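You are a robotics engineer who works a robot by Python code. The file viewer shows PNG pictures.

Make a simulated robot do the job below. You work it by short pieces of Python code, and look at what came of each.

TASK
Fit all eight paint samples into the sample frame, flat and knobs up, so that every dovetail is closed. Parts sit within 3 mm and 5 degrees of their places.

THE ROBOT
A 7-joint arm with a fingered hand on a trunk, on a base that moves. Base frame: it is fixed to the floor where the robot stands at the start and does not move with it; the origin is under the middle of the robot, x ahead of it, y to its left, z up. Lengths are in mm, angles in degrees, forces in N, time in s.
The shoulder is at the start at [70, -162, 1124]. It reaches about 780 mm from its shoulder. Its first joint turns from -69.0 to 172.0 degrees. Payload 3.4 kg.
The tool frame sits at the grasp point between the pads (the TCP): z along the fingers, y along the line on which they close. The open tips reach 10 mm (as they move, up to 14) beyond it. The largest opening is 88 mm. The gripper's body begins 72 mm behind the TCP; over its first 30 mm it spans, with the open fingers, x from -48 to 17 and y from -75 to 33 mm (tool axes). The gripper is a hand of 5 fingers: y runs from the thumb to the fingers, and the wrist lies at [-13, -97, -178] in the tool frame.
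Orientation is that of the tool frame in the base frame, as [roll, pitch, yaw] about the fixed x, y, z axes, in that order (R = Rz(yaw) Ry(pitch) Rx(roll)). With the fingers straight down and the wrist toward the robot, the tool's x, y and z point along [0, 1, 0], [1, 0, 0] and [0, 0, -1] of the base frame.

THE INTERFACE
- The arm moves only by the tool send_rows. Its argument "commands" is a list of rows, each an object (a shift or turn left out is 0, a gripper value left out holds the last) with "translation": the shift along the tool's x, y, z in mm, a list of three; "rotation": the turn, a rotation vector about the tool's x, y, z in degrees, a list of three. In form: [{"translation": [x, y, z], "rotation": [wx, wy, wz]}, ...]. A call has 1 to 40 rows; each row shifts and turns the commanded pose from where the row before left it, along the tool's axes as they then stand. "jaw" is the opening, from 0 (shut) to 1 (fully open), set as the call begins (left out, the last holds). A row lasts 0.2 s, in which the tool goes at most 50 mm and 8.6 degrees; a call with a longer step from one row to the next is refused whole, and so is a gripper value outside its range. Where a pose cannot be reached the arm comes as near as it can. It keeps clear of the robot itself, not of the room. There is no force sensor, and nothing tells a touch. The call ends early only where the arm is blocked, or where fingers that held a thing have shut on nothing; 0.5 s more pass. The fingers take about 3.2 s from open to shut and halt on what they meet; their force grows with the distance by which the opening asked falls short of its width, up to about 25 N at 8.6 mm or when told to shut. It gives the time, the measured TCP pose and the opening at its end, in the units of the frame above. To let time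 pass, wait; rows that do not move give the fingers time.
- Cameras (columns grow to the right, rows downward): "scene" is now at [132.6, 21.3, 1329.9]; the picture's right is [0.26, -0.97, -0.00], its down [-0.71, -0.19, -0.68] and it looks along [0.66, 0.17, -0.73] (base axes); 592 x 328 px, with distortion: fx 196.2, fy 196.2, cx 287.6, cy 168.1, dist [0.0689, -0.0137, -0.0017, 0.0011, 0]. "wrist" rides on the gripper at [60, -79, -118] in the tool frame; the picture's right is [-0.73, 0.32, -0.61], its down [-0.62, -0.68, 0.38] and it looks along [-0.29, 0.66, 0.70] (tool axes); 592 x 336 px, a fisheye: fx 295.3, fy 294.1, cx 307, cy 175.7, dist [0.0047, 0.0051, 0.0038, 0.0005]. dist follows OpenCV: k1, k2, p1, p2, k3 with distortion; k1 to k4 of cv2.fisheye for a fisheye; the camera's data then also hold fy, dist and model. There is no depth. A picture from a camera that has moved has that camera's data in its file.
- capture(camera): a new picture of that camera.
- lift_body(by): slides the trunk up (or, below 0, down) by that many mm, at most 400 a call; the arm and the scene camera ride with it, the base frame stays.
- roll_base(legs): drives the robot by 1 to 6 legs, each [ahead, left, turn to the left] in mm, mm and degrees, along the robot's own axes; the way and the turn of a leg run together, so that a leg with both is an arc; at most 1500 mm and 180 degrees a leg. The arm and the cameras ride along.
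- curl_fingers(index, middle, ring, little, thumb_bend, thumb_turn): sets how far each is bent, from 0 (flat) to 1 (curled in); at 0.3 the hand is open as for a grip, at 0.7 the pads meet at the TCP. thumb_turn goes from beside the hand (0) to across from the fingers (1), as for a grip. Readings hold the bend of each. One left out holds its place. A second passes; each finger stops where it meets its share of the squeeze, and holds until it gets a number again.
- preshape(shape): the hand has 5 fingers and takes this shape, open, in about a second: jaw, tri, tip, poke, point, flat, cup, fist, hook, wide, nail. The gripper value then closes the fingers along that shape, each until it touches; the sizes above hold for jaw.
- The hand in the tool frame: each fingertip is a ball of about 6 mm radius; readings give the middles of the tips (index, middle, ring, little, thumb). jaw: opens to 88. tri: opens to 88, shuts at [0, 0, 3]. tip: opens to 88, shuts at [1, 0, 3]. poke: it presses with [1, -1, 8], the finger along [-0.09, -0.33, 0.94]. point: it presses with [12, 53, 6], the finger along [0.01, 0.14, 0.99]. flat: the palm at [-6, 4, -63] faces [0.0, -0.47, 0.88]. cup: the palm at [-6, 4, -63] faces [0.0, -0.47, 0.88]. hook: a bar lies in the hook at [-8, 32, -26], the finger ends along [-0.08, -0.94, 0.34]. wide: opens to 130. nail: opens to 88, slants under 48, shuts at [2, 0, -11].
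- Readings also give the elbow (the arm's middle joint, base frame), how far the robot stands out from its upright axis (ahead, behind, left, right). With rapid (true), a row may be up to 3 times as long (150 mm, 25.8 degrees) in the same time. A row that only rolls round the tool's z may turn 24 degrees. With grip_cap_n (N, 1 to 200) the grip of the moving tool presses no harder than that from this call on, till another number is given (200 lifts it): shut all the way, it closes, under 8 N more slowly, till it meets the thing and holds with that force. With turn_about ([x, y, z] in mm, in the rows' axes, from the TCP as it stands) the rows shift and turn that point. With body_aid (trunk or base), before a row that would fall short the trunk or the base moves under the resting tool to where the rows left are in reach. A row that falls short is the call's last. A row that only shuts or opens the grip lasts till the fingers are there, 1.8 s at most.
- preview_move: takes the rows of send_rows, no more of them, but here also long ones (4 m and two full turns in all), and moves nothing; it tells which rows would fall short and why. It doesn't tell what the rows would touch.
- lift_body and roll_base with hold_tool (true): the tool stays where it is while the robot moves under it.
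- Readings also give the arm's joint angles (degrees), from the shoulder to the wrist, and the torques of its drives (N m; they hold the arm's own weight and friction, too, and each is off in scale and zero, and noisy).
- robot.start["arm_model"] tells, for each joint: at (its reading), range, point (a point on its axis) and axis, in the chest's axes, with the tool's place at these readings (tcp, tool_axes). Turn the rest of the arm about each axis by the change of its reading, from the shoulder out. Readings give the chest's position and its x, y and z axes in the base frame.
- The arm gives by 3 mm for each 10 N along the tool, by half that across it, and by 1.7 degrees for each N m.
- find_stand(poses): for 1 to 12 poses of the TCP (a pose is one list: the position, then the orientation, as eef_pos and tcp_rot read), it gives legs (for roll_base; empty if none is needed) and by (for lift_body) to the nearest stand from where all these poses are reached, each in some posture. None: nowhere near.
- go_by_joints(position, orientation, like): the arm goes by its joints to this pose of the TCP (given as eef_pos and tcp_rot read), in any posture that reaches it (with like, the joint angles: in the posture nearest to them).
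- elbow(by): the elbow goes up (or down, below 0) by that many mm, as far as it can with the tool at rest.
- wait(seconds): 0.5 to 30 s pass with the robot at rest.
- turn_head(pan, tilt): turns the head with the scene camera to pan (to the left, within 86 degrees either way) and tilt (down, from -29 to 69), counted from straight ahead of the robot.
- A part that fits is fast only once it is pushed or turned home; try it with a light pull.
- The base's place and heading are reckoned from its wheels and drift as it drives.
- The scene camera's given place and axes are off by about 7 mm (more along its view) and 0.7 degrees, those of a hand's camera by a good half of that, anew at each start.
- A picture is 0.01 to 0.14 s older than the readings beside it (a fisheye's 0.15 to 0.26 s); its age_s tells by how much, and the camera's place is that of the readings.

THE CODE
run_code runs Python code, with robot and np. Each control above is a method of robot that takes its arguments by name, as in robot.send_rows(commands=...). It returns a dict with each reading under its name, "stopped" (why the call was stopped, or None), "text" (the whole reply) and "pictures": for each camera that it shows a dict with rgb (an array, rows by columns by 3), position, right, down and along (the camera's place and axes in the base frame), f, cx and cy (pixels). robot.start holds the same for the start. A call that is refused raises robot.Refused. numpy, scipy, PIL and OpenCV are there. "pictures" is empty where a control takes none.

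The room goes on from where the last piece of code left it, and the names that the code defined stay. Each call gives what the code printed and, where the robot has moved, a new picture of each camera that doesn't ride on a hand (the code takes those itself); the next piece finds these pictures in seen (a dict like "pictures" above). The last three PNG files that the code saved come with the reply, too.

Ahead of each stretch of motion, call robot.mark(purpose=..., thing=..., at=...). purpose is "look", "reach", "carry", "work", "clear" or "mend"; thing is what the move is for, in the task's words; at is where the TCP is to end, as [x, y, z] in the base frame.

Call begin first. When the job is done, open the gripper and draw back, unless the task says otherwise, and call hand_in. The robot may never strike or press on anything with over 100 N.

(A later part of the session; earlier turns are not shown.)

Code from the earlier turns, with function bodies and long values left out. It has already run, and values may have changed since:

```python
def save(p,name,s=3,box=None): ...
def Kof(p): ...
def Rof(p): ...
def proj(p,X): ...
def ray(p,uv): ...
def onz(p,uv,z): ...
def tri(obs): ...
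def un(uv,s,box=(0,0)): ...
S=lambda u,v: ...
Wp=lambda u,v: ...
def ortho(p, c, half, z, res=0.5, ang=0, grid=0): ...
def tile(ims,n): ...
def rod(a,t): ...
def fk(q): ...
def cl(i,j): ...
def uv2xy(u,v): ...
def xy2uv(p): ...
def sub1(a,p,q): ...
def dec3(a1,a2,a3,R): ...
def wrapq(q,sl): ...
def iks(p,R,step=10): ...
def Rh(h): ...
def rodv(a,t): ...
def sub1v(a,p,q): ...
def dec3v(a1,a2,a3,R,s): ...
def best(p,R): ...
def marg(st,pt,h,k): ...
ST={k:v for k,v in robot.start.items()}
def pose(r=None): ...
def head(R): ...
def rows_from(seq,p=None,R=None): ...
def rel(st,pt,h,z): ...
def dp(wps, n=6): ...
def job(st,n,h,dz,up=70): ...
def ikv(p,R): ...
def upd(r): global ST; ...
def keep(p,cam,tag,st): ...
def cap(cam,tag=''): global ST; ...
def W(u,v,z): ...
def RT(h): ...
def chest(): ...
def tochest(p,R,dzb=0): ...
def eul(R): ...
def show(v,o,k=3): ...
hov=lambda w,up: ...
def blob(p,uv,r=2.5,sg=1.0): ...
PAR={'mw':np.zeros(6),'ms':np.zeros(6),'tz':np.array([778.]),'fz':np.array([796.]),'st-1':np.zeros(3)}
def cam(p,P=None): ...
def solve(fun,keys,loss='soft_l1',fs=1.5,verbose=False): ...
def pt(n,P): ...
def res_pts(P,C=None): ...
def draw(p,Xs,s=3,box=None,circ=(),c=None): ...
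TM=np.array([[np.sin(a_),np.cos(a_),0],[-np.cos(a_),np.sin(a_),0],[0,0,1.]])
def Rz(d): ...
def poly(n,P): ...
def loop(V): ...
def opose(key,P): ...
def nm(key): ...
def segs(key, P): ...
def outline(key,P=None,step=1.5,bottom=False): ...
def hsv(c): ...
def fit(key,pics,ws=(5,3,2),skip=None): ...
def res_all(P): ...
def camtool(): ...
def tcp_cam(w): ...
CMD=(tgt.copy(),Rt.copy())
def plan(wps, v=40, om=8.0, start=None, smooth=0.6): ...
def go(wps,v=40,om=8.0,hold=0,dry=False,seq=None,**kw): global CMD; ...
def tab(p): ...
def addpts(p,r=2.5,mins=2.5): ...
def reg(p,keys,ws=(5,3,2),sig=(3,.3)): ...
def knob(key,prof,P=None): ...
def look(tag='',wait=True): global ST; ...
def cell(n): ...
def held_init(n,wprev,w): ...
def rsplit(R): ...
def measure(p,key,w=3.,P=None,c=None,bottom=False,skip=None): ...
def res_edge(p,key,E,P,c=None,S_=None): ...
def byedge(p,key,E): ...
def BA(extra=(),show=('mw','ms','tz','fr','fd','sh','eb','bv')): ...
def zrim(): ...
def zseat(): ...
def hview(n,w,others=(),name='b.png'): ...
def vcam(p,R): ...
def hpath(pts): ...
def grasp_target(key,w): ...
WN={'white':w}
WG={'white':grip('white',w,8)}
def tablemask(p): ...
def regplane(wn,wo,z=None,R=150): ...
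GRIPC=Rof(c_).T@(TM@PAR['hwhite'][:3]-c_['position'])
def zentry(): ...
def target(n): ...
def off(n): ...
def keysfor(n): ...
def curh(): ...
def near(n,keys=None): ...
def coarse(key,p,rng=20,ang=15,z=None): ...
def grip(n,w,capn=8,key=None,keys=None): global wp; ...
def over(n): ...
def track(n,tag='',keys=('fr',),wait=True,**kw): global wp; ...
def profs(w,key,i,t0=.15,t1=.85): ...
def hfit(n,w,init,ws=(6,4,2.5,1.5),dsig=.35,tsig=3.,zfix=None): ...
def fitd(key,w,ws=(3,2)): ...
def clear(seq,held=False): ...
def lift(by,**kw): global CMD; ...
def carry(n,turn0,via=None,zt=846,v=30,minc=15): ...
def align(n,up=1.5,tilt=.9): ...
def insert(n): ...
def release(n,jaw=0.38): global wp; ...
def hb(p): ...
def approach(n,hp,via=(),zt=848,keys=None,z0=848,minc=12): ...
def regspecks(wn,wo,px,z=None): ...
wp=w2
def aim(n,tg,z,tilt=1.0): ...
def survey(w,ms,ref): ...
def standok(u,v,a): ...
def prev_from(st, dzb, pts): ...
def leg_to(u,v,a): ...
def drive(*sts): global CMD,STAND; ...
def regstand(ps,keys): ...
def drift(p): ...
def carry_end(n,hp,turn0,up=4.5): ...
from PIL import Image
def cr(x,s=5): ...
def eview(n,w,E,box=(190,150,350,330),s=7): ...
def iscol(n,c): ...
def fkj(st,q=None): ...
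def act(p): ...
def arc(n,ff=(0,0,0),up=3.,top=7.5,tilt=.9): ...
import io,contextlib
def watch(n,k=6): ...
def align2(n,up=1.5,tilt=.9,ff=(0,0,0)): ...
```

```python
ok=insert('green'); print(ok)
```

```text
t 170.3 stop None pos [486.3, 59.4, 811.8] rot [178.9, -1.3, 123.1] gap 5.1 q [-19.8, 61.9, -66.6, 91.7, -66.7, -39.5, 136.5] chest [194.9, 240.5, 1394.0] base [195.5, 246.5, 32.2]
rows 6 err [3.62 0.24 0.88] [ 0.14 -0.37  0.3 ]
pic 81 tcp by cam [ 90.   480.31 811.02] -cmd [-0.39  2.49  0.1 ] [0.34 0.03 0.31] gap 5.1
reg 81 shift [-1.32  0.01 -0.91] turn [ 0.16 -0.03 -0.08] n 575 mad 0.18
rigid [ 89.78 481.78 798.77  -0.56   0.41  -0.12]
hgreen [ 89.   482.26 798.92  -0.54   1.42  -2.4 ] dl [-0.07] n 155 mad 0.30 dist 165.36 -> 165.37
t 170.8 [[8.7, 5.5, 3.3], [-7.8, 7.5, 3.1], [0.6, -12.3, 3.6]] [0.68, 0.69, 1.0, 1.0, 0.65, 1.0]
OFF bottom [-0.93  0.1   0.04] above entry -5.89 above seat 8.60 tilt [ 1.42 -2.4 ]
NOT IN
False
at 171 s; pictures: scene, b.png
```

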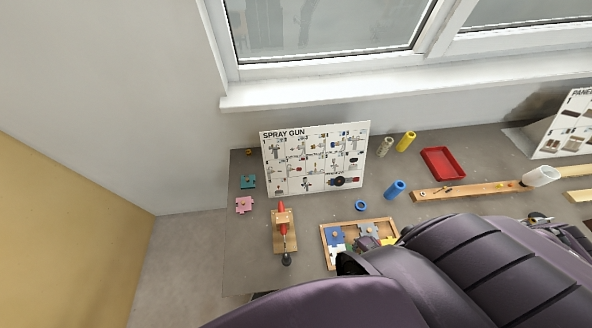

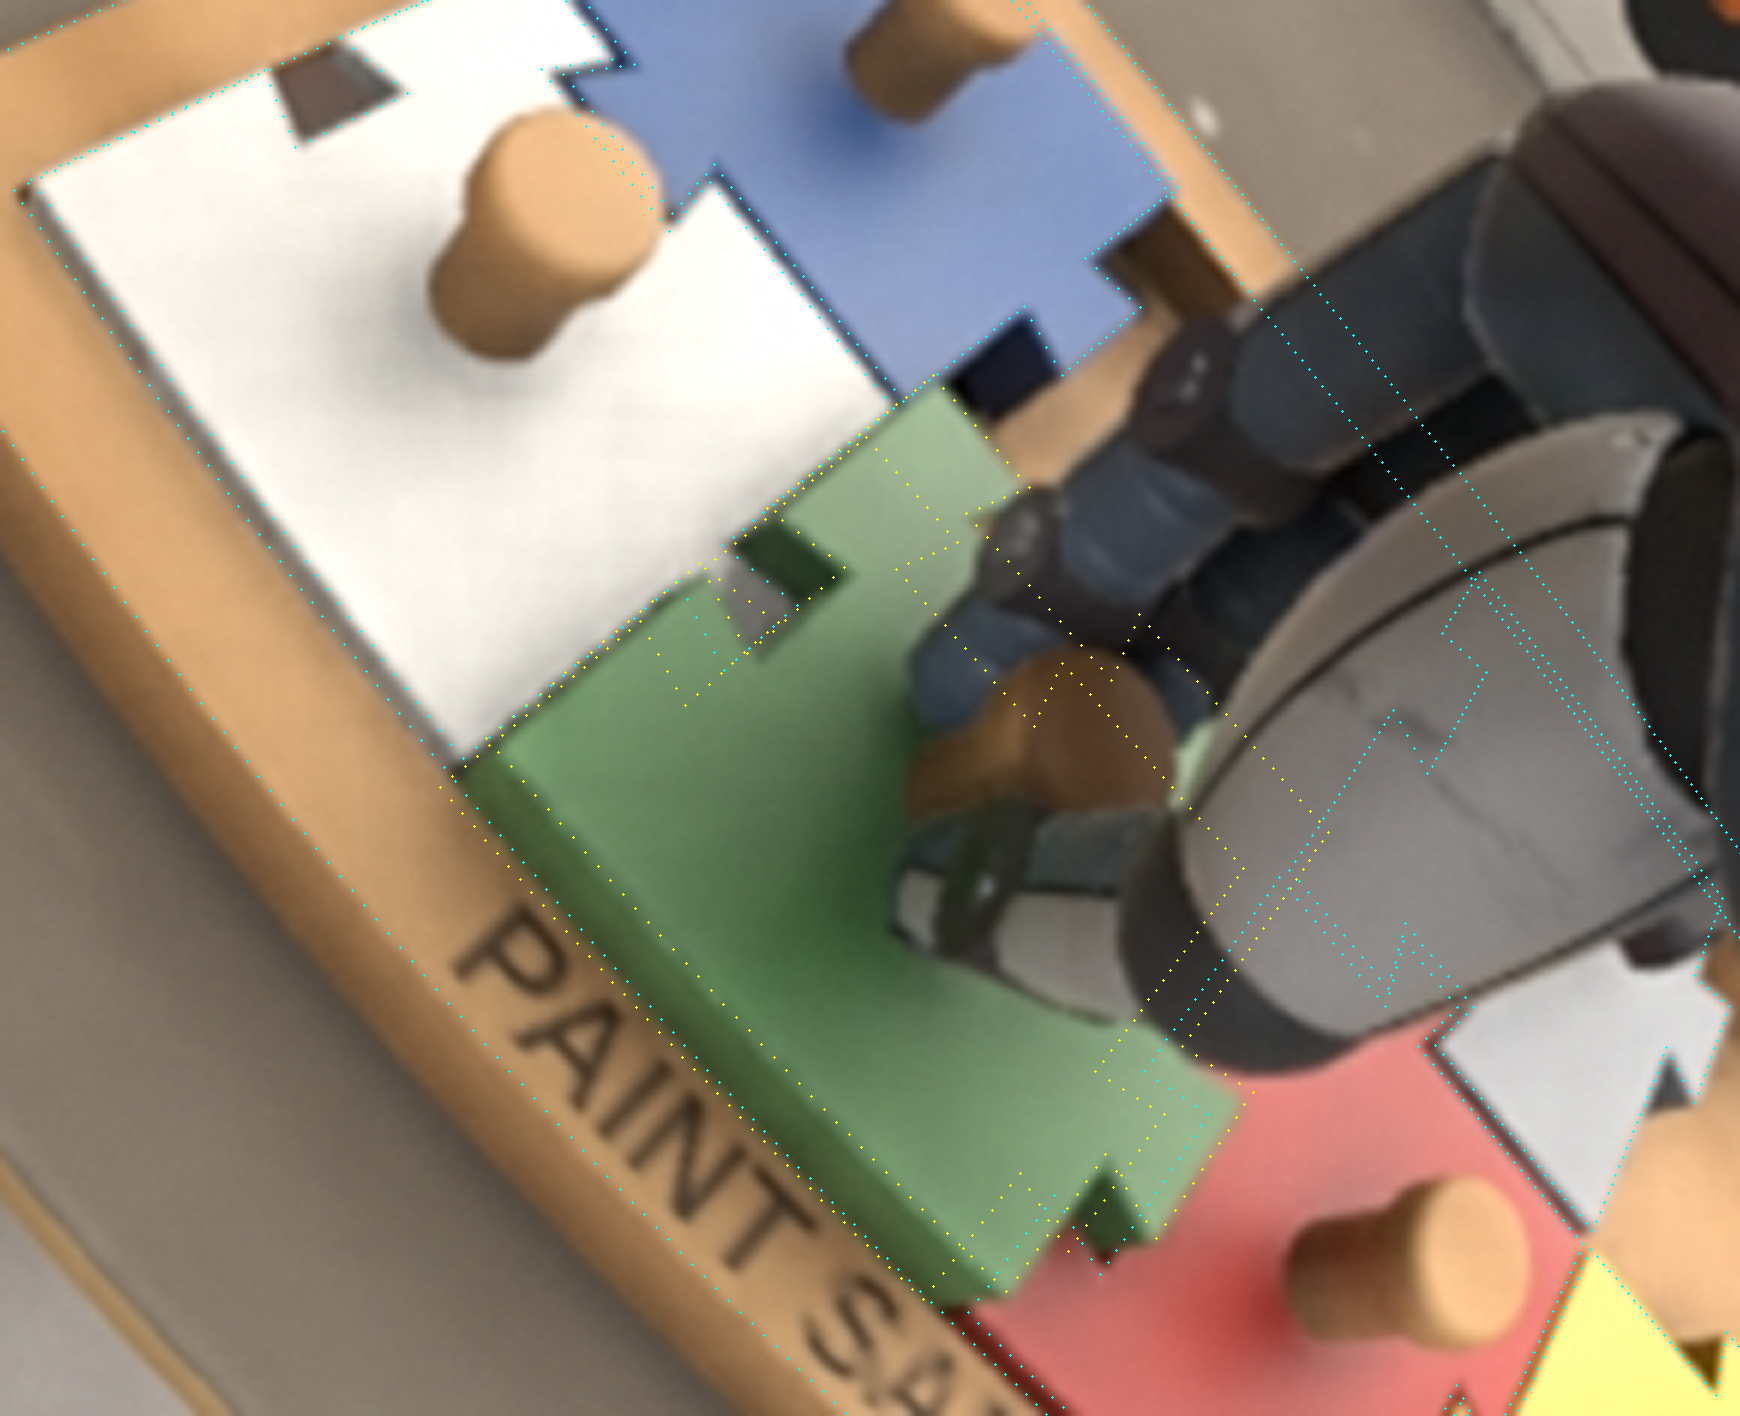

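```python
PAR['hgreen']=np.array([89.9,481.95,798.77,-.56,.41,-.12])
n='green'
go([aim(n,(target(n)+cell(n))/2,zseat()-.3,0)],v=3,om=1)
w_=wp; w=look('green down'); reg(w,keysfor(n),(5,3,1.5),(1,.13)); i0=held_init(n,w_,w); print('rigid',i0,zseat())
E=hfit(n,w,i0,(4,3),dsig=.4); off(n); wp=w
PAR['hgreen_fit']=PAR['hgreen'].copy(); PAR['hgreen']=np.array(i0); hview(n,w,keysfor(n)[1:]); del PAR['hgreen_fit']
```

```text
t 172.1 stop None pos [487.0, 58.8, 803.5] rot [179.0, -1.3, 123.0] gap 5.1 q [-19.3, 60.5, -66.4, 89.2, -67.9, -38.5, 137.7] chest [197.0, 241.0, 1393.9] base [195.5, 246.5, 32.2]
rows 4 err [3.57 0.08 1.33] [ 0.09 -0.29  0.18]
pic 82 tcp by cam [ 90.97 480.49 804.19] -cmd [-0.07  2.09  2.02] [ 0.28 -0.08  0.23] gap 5.1
reg 82 shift [-1.73  0.39 -2.44] turn [ 0.21  0.04 -0.09] n 595 mad 0.17
rigid [ 90.3  482.59 790.45  -0.62   0.4   -0.16] 790.3179293818554
hgreen [ 89.42 482.41 790.26  -0.58  -0.99  -0.29] dl [0.57] n 123 mad 0.15 dist 165.48 -> 165.35
OFF bottom [-1.05 -0.36  0.01] above entry -14.56 above seat -0.06 tilt [-0.99 -0.29]
at 173 s; pictures: scene, b.png
```

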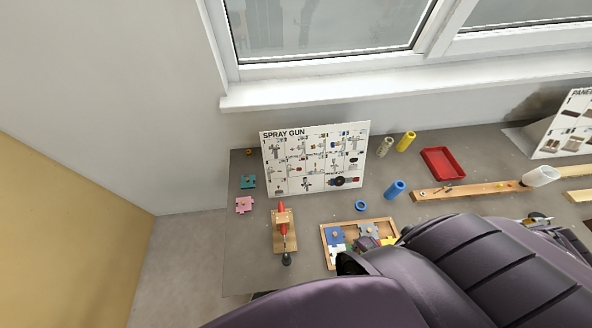

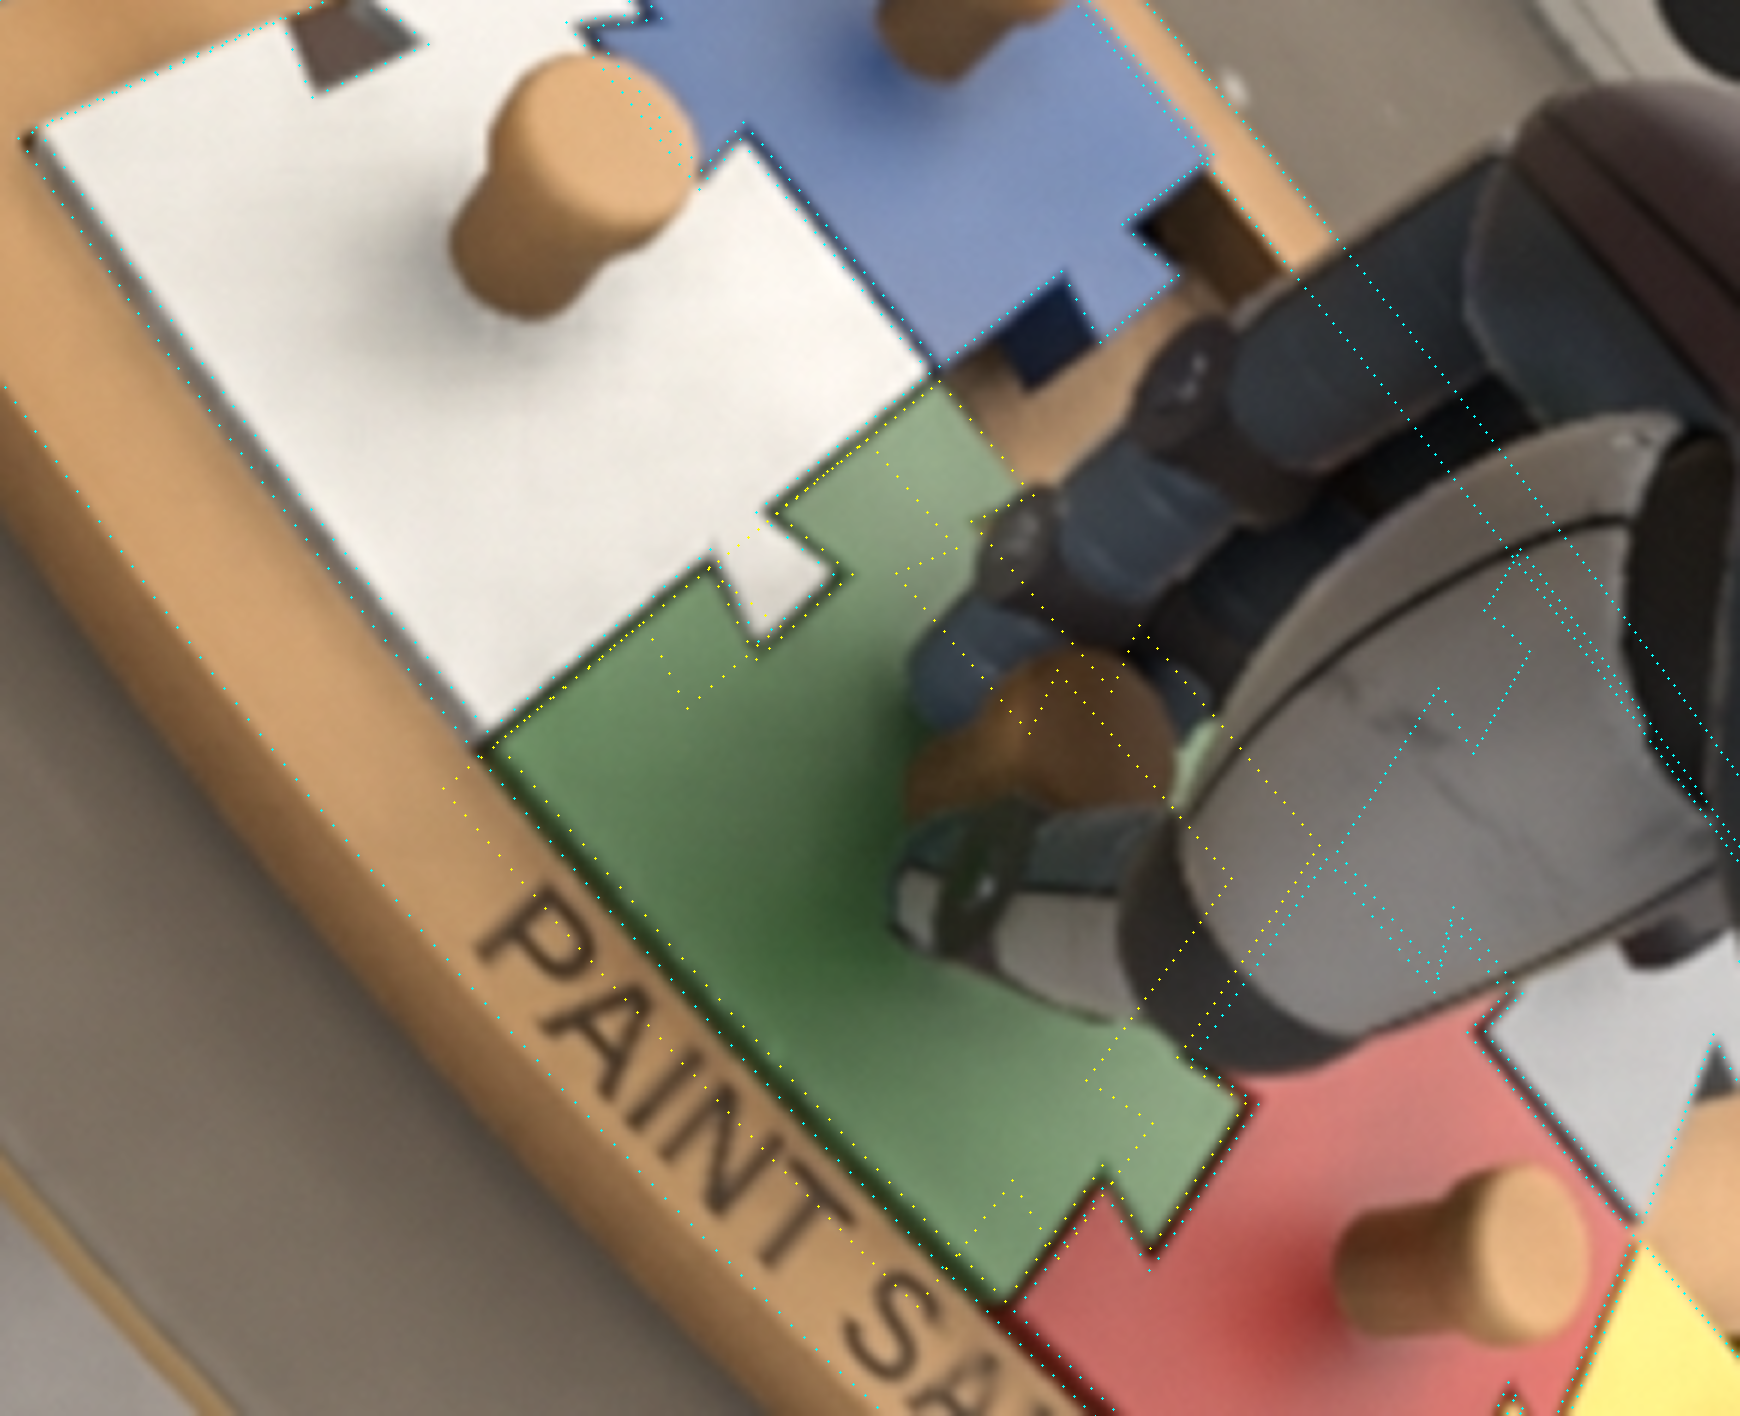

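```python
go([(CMD[0]+TM@np.array([.75,.2,-.3]),CMD[1])],v=2,om=1)
w_=wp; w=look('green home'); reg(w,keysfor(n),(5,3,1.5),(1,.13)); i0=held_init(n,w_,w); print('rigid',i0,zseat()); PAR['hgreen']=np.array(i0); wp=w
w=release('green'); print(PAR['sgreen']-cell('green'))
```

```text
t 173.0 stop None pos [486.1, 58.3, 803.6] rot [179.0, -1.3, 123.0] gap 5.1 q [-19.3, 60.5, -66.4, 89.1, -68.2, -38.5, 138.0] chest [197.0, 241.2, 1393.9] base [195.5, 246.5, 32.2]
rows 1 err [2.25 0.23 1.73] [ 0.09 -0.29  0.18]
pic 83 tcp by cam [ 93.18 481.9  802.81] -cmd [1.4  3.3  0.95] [0.33 0.02 0.1 ] gap 5.1
reg 83 shift [-2.93 -1.05 -1.15] turn [ 0.21 -0.06  0.04] n 567 mad 0.17
rigid [ 91.31 482.65 790.42  -0.62   0.45  -0.15] 790.3179293818554
t 175.1 stop None pos [486.4, 56.6, 803.8] rot [179.1, -1.3, 123.0] gap 33.4 q [-19.3, 60.6, -66.4, 89.1, -68.1, -38.4, 138.0] chest [196.8, 241.0, 1393.9] base [195.5, 246.5, 32.2]
pic 84 tcp by cam [ 93.67 481.98 802.95] -cmd [1.88 3.38 1.08] [ 0.28 -0.    0.11] gap 32.9
reg 84 shift [-2.86 -1.02 -1.  ] turn [ 0.17 -0.07  0.06] n 565 mad 0.18
sgreen [ 91.09 482.49  -1.28] off cell [ 0.49 -0.25 -0.8 ] sd [0.03 0.03 0.06] dl [-0.2] n 144
hgreen [ 91.19 483.16 789.53  -1.33   0.98  -0.91] dl [-0.1] n 135 mad 0.22 dist 165.48 -> 166.51
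seat 790.3179293818554
[ 0.49 -0.25 -0.8 ]
at 176 s; pictures: scene, b.png
```

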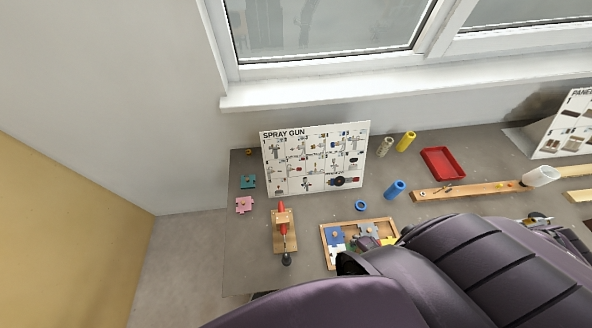

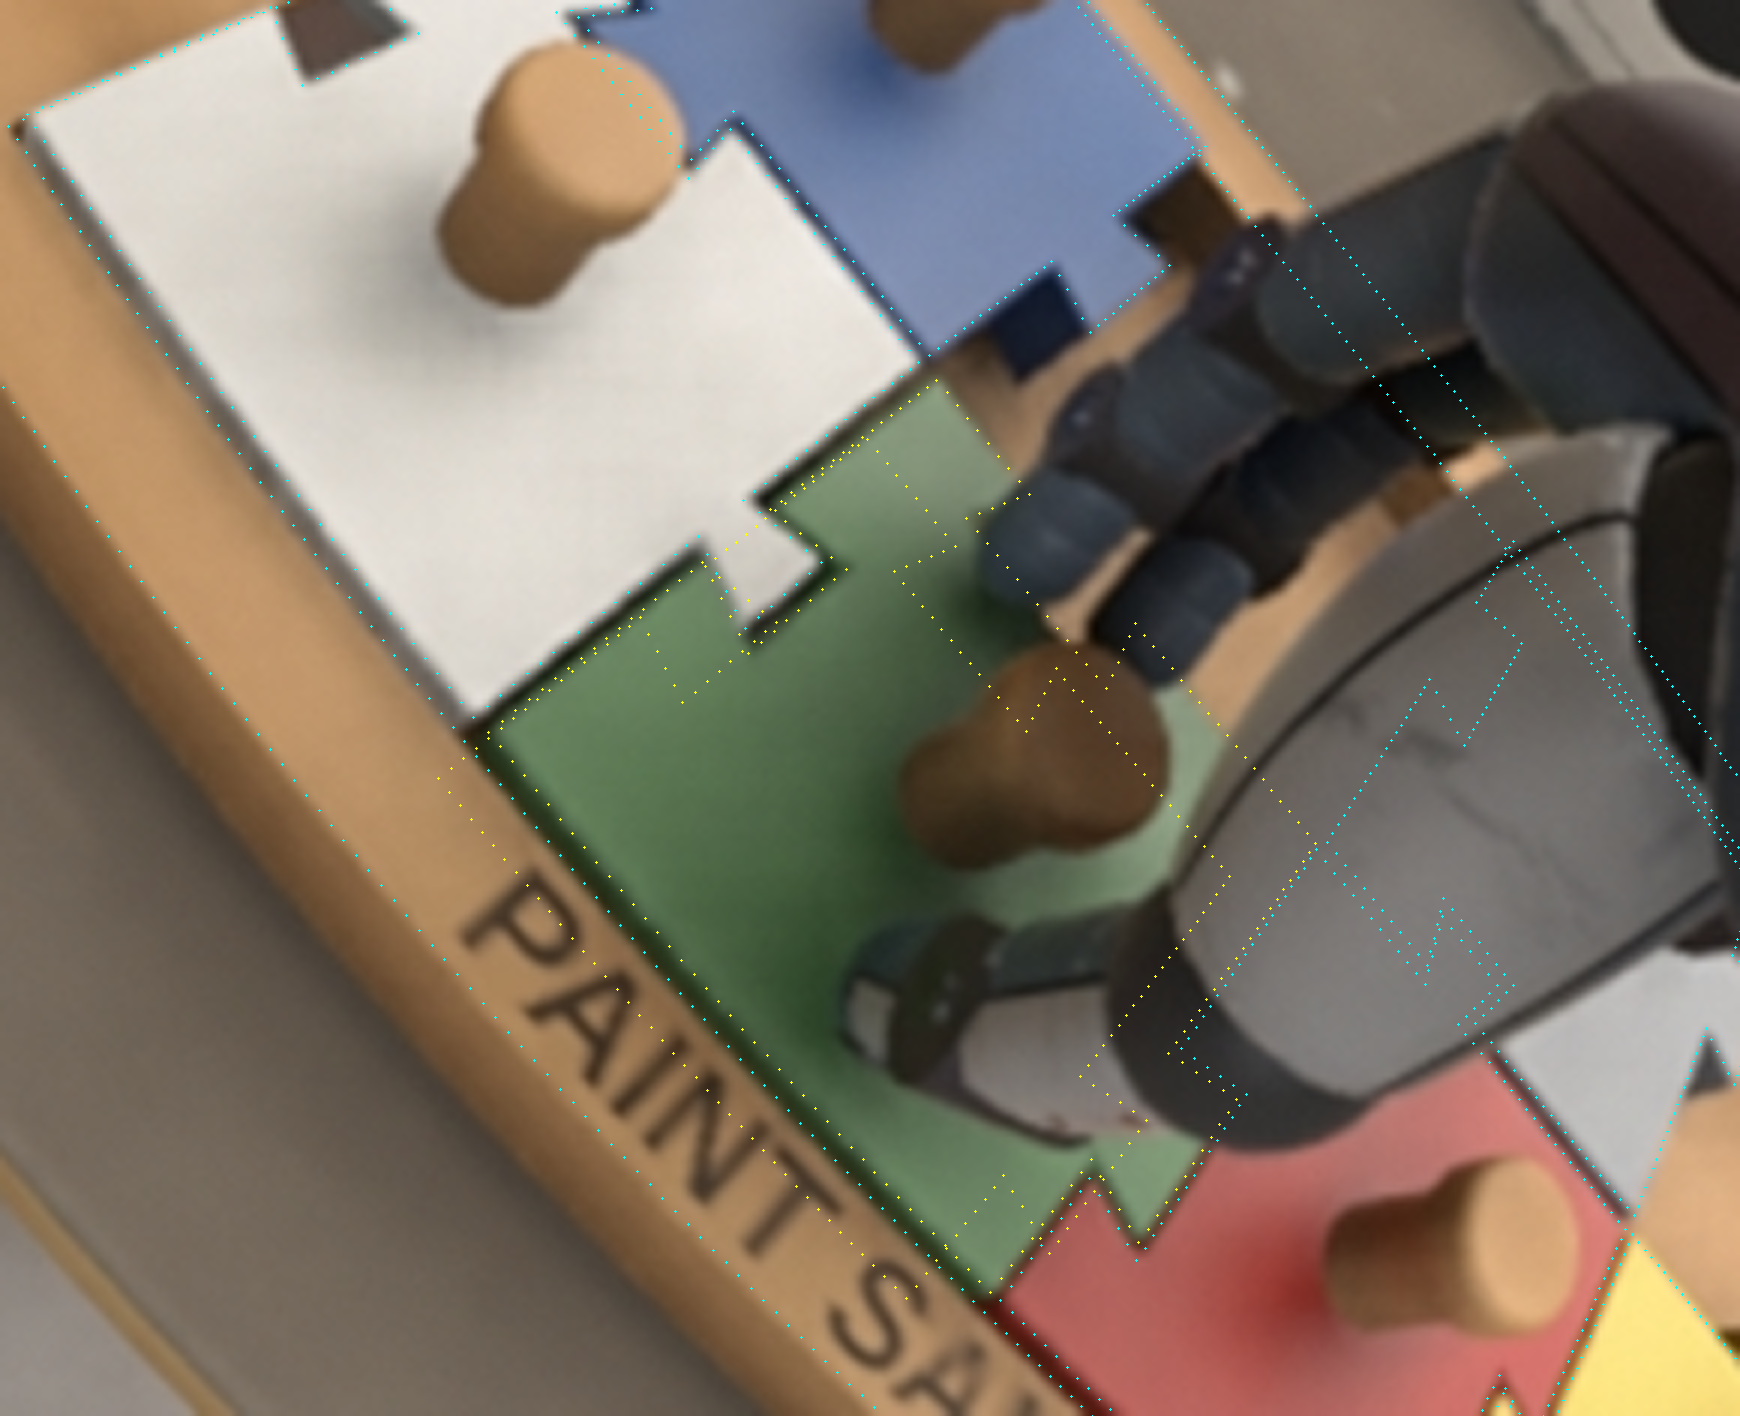

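```python
t_,Rc_=camtool()
for m in WG:
    p=WG[m]; c=cam(p); R=Rof(c)@Rc_.T; P0=c['position']-R@t_
    print(m,(R.T@(TM@opose('o'+m,PAR)[0]-P0)).round(2),p['st']['finger_gap'])
print('design',t_+Rc_@GRIPC)
w=approach('pink',37,via=[(-60,600,950,25)],zt=950)
print(tab(CMD[0]),curh(),ST['t'])
```

```text
white [-0.02  1.36 13.97] 7.0
red [-0.05  1.67 14.71] 3.6
yellow [-1.35  3.8  13.23] 8.3
grey [-0.82  1.25 15.9 ] 6.4
green [-0.78  1.21 13.39] 3.4
design [-1.    2.26 13.41]
25 {'block': 44} every row is in reach
t 181.6 stop None pos [593.9, 527.2, 824.3] rot [179.9, 0.1, 145.1] gap 36.1 q [32.8, 9.0, -72.8, 55.2, 8.2, -33.4, 48.3] chest [197.5, 244.1, 1393.5] base [195.5, 246.5, 32.2]
rows 25 err [0.89 0.72 0.3 ] [ 0.02 -0.14  0.4 ]
pic 85 tcp by cam [-320.43  726.27  823.87] -cmd [ 0.84  1.26 -0.13] [0.16 0.04 0.21] gap 36.1
coarse opink [2.5 2.  0. ]
opink [-319.22  726.78    1.53] sd [0.04 0.04 0.08] n 142 mad px 0.32
moved [2.05 1.77 0.12]
[-321.27  725.01  824.  ] 36.99999999999997 182.1
at 182 s; pictures: scene, a.png
```

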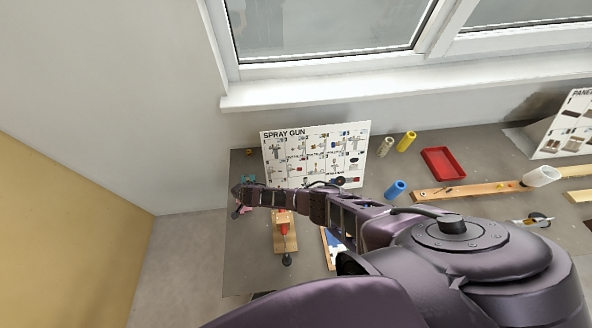

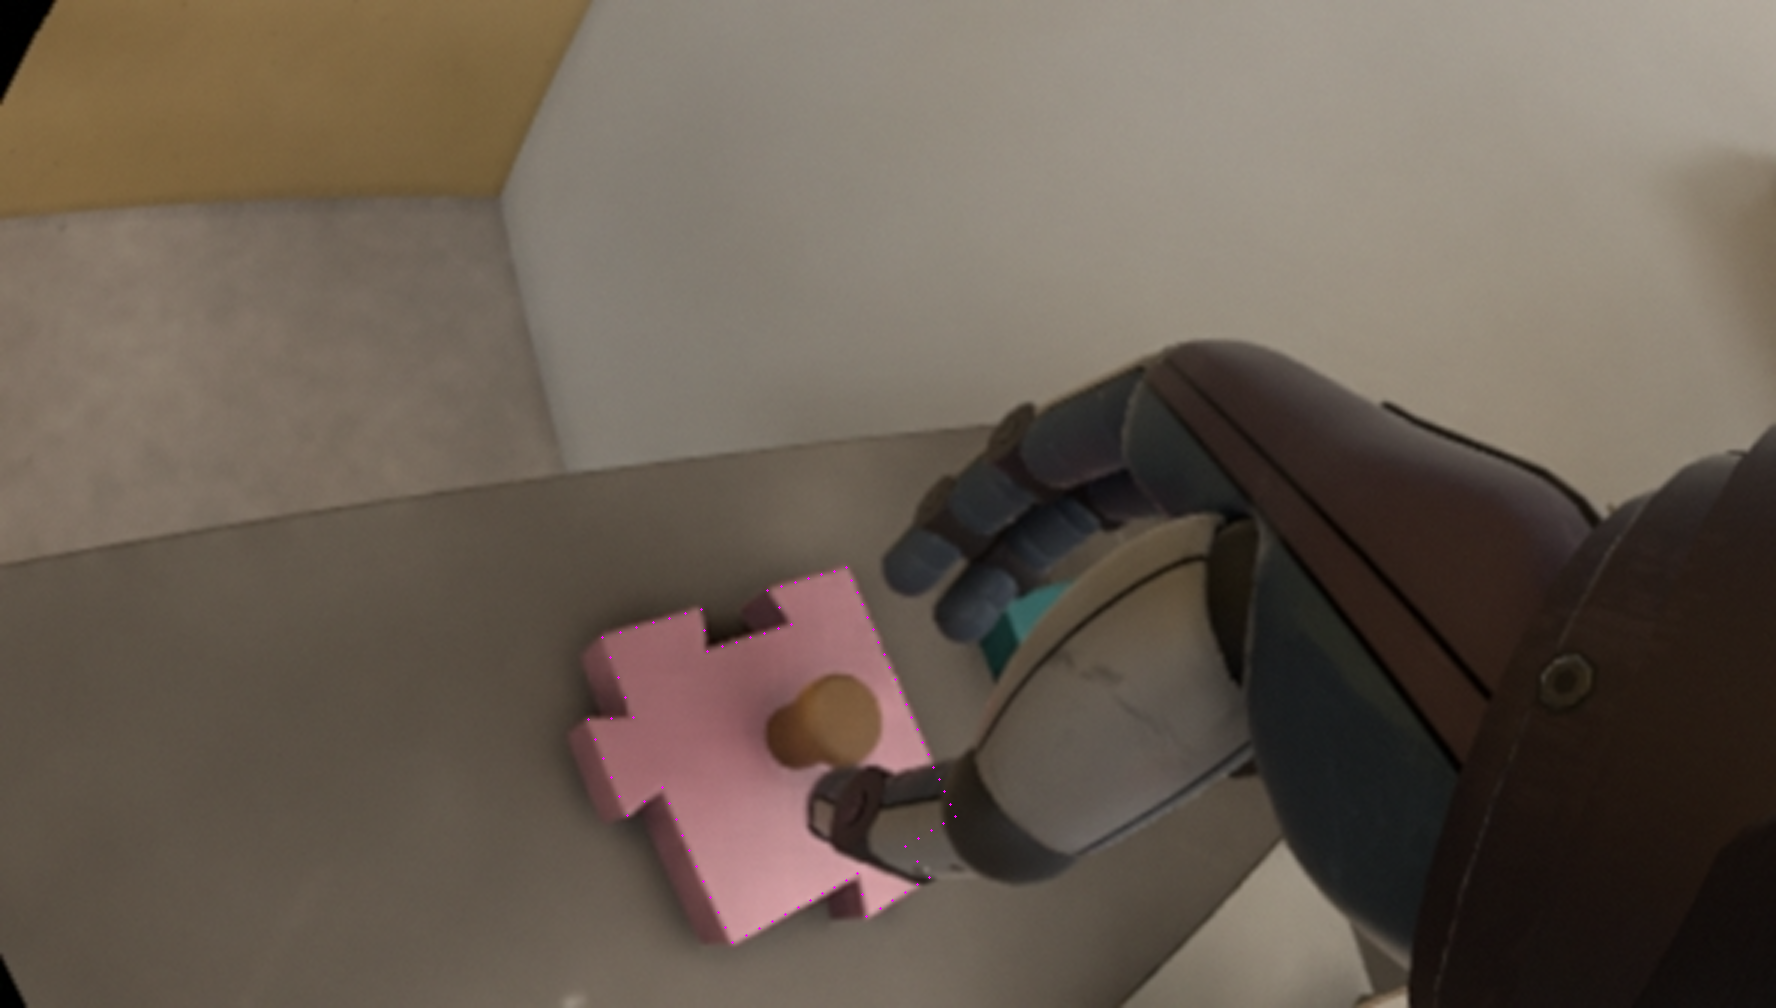

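```python
t,_=opose('opink',PAR); print(t)
E=hfit('pink',w,np.r_[t,PAR['opink'][2],0,0],(4,2.5,1.5),dsig=30,tsig=.02)
E=hfit('pink',w,np.r_[PAR['hpink'][:4],0,0],(2.5,1.5),dsig=30,tsig=.02)
Image.fromarray(eview('pink',w,E,(170,170,340,330))).save('a.png')
hp_=PAR['hpink'].copy()
t,_=opose('ogreen',PAR); sv=PAR['hgreen'].copy()
hfit('green',WN['green'],np.r_[t,PAR['ogreen'][2],0,0],(4,2.5,1.5,1.5),dsig=30,tsig=.02); PAR['hgreen']=sv
for m in('white','yellow','grey','red'):
    t,_=opose('o'+m,PAR); sv=PAR['h'+m].copy()
    hfit(m,WN[m],np.r_[t,PAR['o'+m][2],0,0],(4,2.5,1.5,1.5),dsig=30,tsig=.02); PAR['h'+m]=sv
```

```text
[-319.22  726.78  782.55]
hpink [-319.16  726.19  783.6     1.51   -0.      0.  ] dl [0.12] n 175 mad 0.11 dist 189.59 -> 188.40
hpink [-319.16  726.19  783.61    1.51   -0.      0.  ] dl [0.12] n 175 mad 0.11 dist 188.40 -> 188.39
hgreen [-300.27  549.65  783.42  112.19   -0.     -0.  ] dl [0.17] n 142 mad 0.12 dist 190.81 -> 189.85
hwhite [479.38 531.01 782.26 131.39   0.    -0.  ] dl [0.1] n 161 mad 0.14 dist 191.59 -> 191.93
hyellow [396.92 802.81 782.57 -93.8   -0.     0.  ] dl [0.01] n 169 mad 0.08 dist 189.68 -> 189.66
hgrey [293.62 779.97 782.52 184.03  -0.     0.01] dl [0.02] n 161 mad 0.10 dist 188.41 -> 188.45
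hred [342.27 599.1  782.48 -96.14   0.01  -0.  ] dl [-0.06] n 164 mad 0.13 dist 191.32 -> 191.39
at 182 s; pictures: a.png
```

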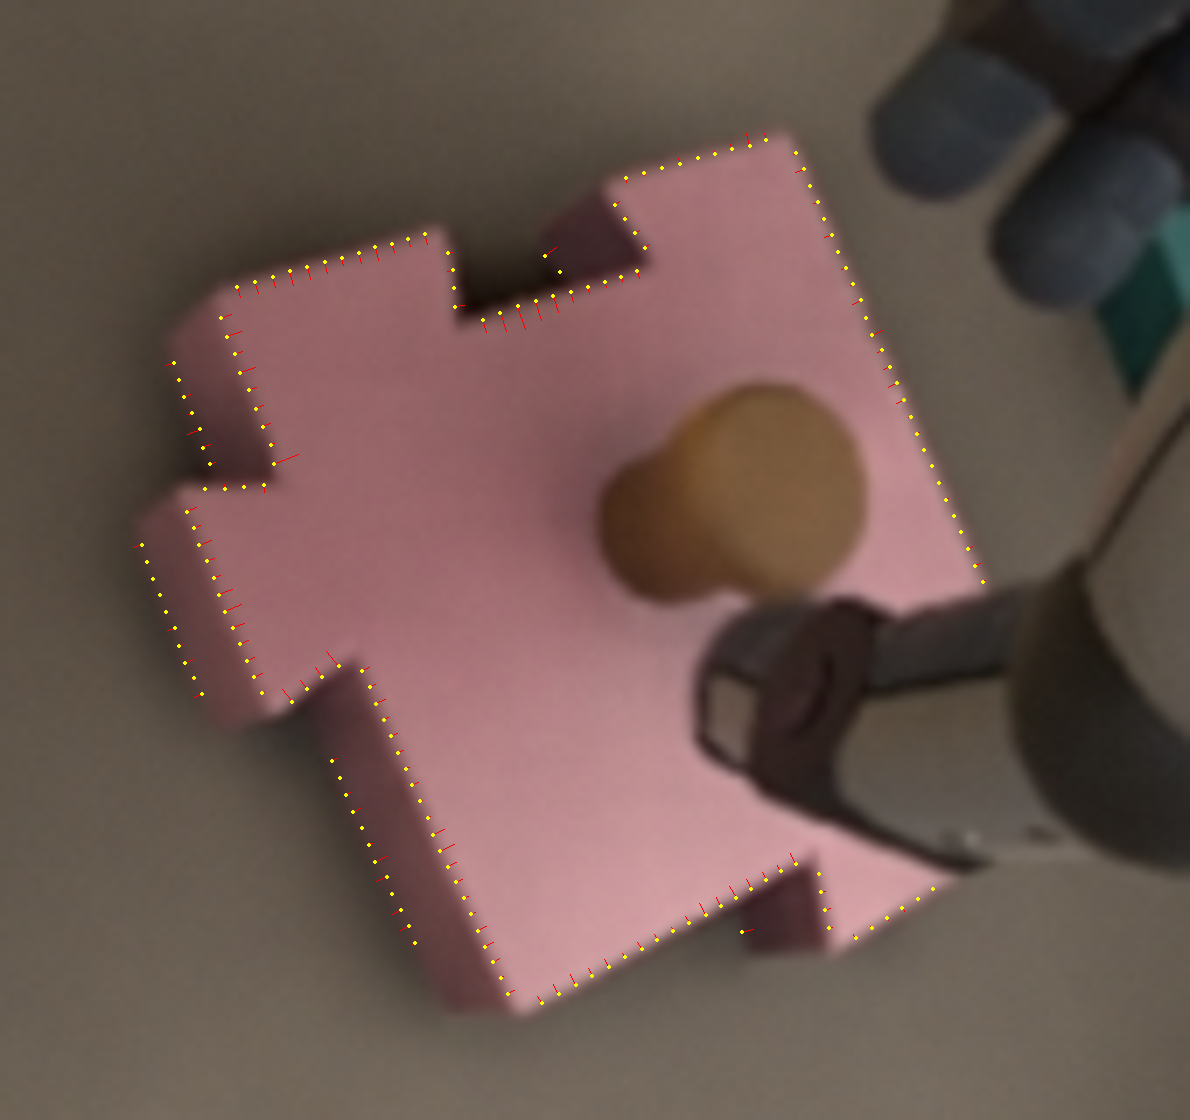

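```python
PAR['opink']=np.r_[hp_[:2],hp_[3]]; reg(w,['opink'],(3,1.5),(2,.03))
gt=grasp_target('opink',w); print(tab(gt),clear([(gt,CMD[1])]))
w2=grip('pink',w,keys=['opink'])
```

```text
reg 85 shift [-0.01  0.37 -1.62] turn [ 0.01 -0.    0.  ] n 144 mad 0.08
[-320.62  723.33  796.09] {'block': 54, 'rhandle': 67}
grasp at [-320.62  723.33  796.09]
t 183.4 stop None pos [592.2, 525.3, 795.0] rot [179.9, 0.0, 144.8] gap 36.1 q [32.2, 4.3, -72.4, 43.3, 6.4, -25.7, 48.4] chest [197.5, 244.0, 1393.5] base [195.5, 246.5, 32.2]
rows 4 err [ 0.59 -0.06 -1.09] [ 0.08 -0.06  0.1 ]
t 185.6 stop None pos [592.2, 525.4, 795.0] rot [180.0, -0.1, 145.0] gap 6.5 q [32.1, 4.3, -72.4, 43.3, 6.3, -25.7, 48.4] chest [197.4, 244.2, 1393.5] base [195.5, 246.5, 32.2]
pic 86 tcp by cam [-320.13  723.86  796.14] -cmd [0.49 0.53 0.04] [-0.04  0.05  0.25] gap 5.2
reg 86 shift [ 0.72  2.73 -1.92] turn [ 0.05 -0.09  0.5 ] n 120 mad 0.38
lay at [-319.16  726.19  782.55] 1.5058578099588504
hpink [-318.56  726.82  781.81   -0.18   -0.62    0.24] dl [0.02] n 166 mad 0.16 dist 164.80 -> 165.77
hpink [-318.56  726.6   782.16   -0.13   -0.64    0.37] dl [-0.06] n 166 mad 0.15 dist 165.77 -> 165.36
t 186.1 [[7.2, 6.1, 3.8], [-7.2, 6.7, 3.9], [-0.1, -12.1, 3.7]] [0.7, 0.69, 1.0, 1.0, 0.65, 1.0]
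at 186 s; pictures: scene, b.png
```

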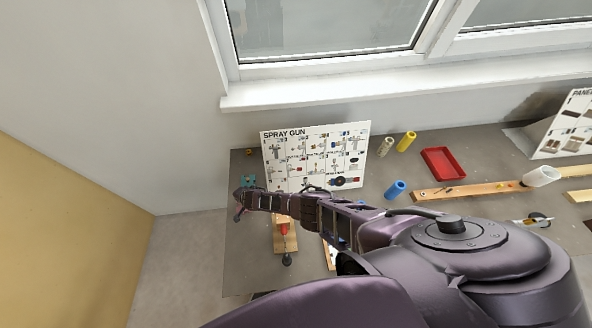

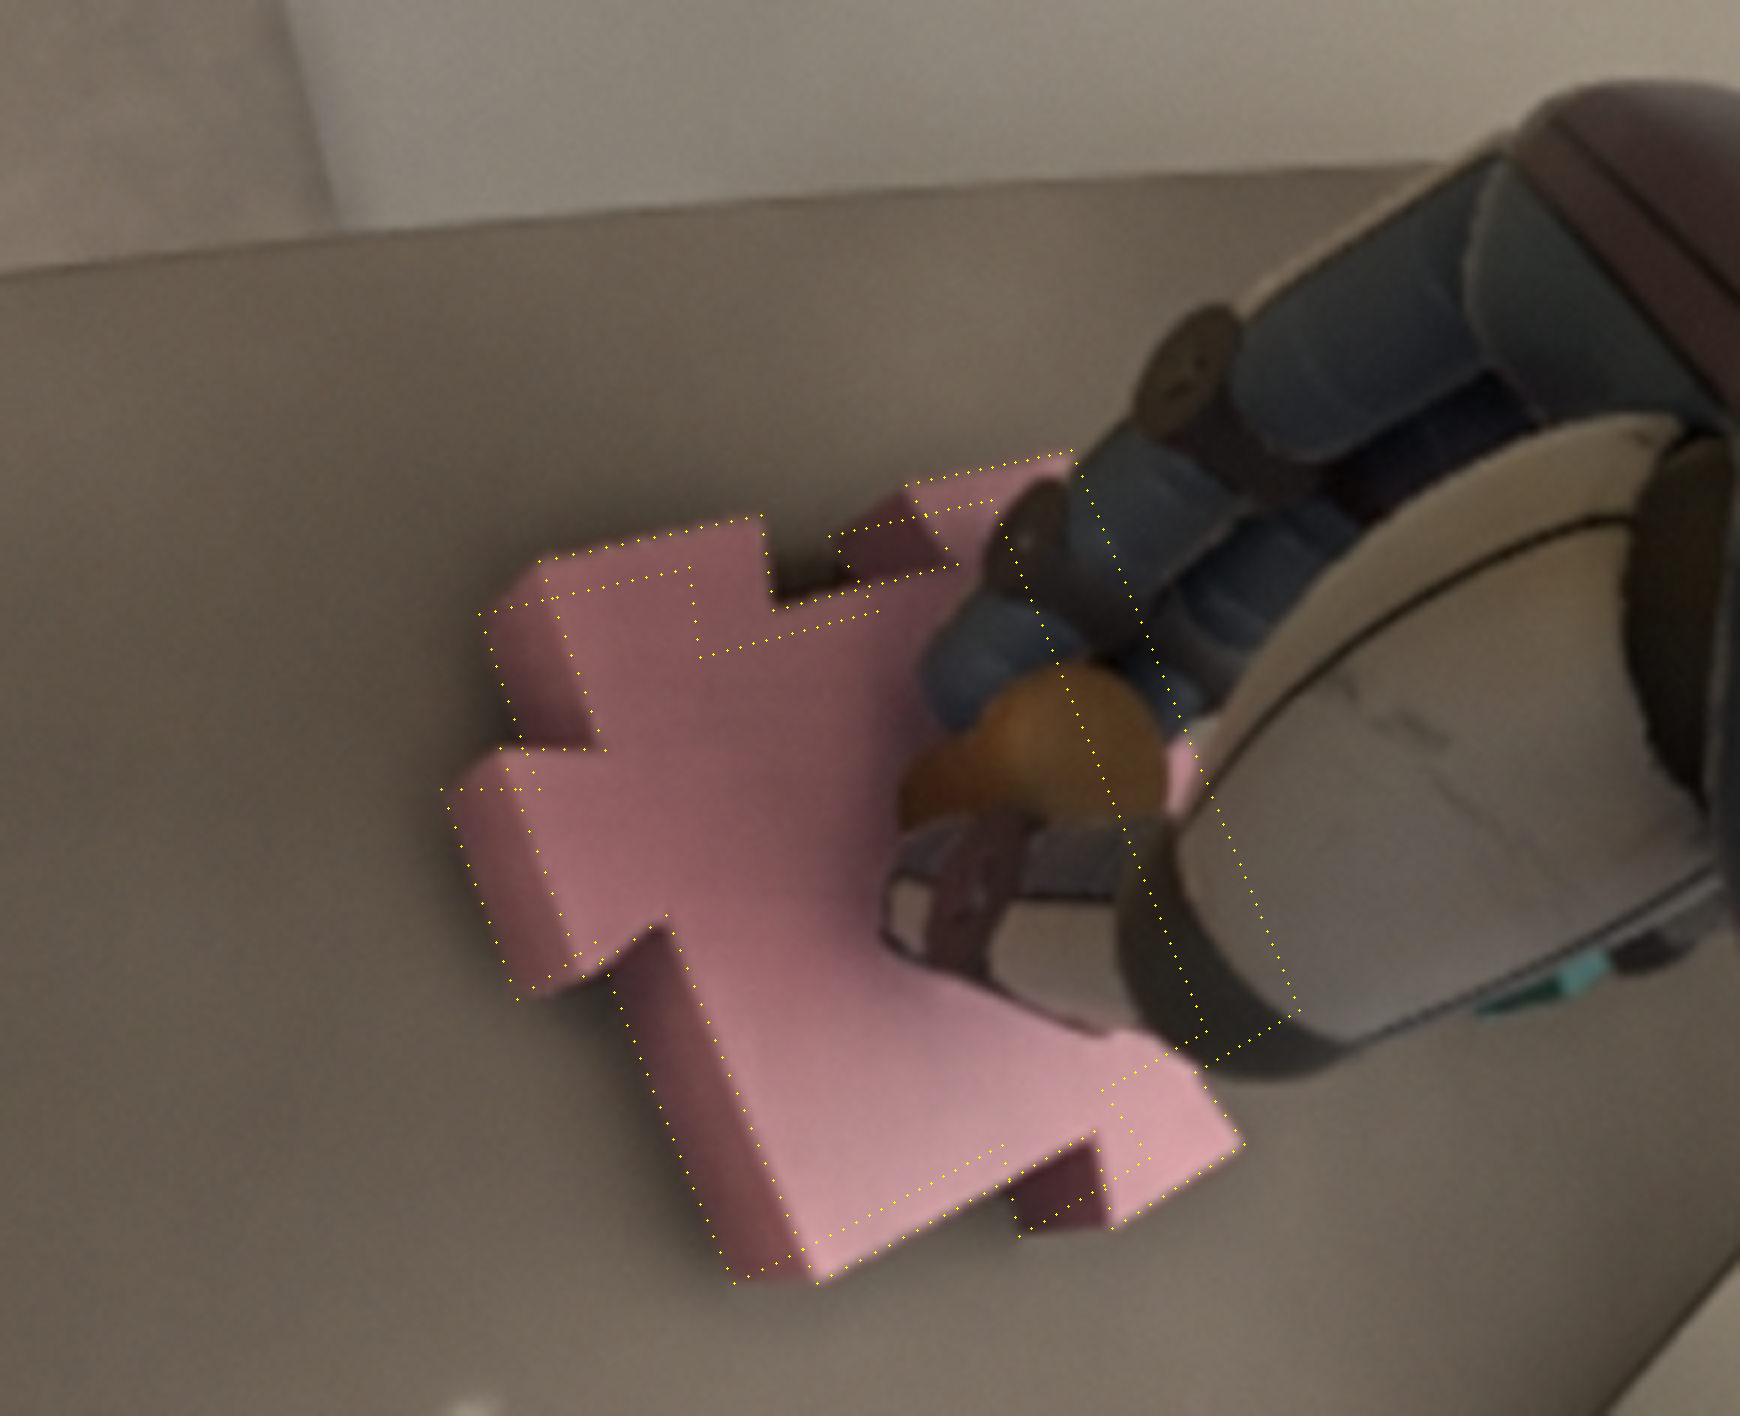

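```python
PAR['j86']=np.r_[w2['R0'].T@np.array([0,0,-1.4]),0,0,0]
E=hfit('pink',w2,PAR['hpink']+[-.7,-2.7,.5,-.5,0,0],(6,4,2.5,1.5),dsig=30,tsig=.5)
E=hfit('pink',w2,PAR['hpink'],(2.5,1.5),dsig=30,tsig=.5)
t0=tab(CMD[0])
ok=carry('pink',-0.2,via=[(*t0[:2],950,37),(-60,640,950,37)],zt=856)
print(ok,curh())
```

```text
hpink [-318.6   724.02  782.18   -0.67   -0.65    0.33] dl [0.04] n 165 mad 0.16 dist 165.40 -> 165.83
hpink [-318.6   724.02  782.18   -0.67   -0.65    0.33] dl [0.04] n 165 mad 0.16 dist 165.83 -> 165.84
end [ 90.3  547.09 823.23  37.06]
26 {'block': 24, 'rhandle': 53, 'poster': 60} every row is in reach
t 192.4 stop None pos [552.3, 79.5, 823.7] rot [179.9, -0.1, 145.0] gap 7.0 q [-33.1, 55.2, -24.5, 88.5, -66.0, 1.1, 105.5] chest [197.1, 242.2, 1392.0] base [195.5, 246.5, 32.2]
rows 26 err [ 3.65 -0.8   0.47] [0.14 0.02 0.24]
pic 87 tcp by cam [ 92.51 549.22 823.62] -cmd [2.2  2.13 0.4 ] [0.01 0.08 0.2 ] gap 7.0
reg 87 shift [-3.24 -0.44 -1.91] turn [ 0.39  0.01 -0.03] n 719 mad 0.16
rigid [ 91.18 550.71 809.84  -0.69  -0.22   0.37]
hpink [ 90.7  550.64 809.69  -5.37  -3.86   0.54] dl [-0.08] n 175 mad 0.12 dist 165.84 -> 165.91
t 192.9 [[8.0, 6.9, 3.0], [-7.2, 6.7, 3.9], [1.2, -12.1, 2.2]] [0.69, 0.69, 1.0, 1.0, 0.64, 1.0]
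OFF bottom [-0.85  0.91 -4.76] above entry 4.88 above seat 19.37 tilt [-3.86  0.54]
True 37.0584989099944
at 193 s; pictures: scene, b.png, a.png
```

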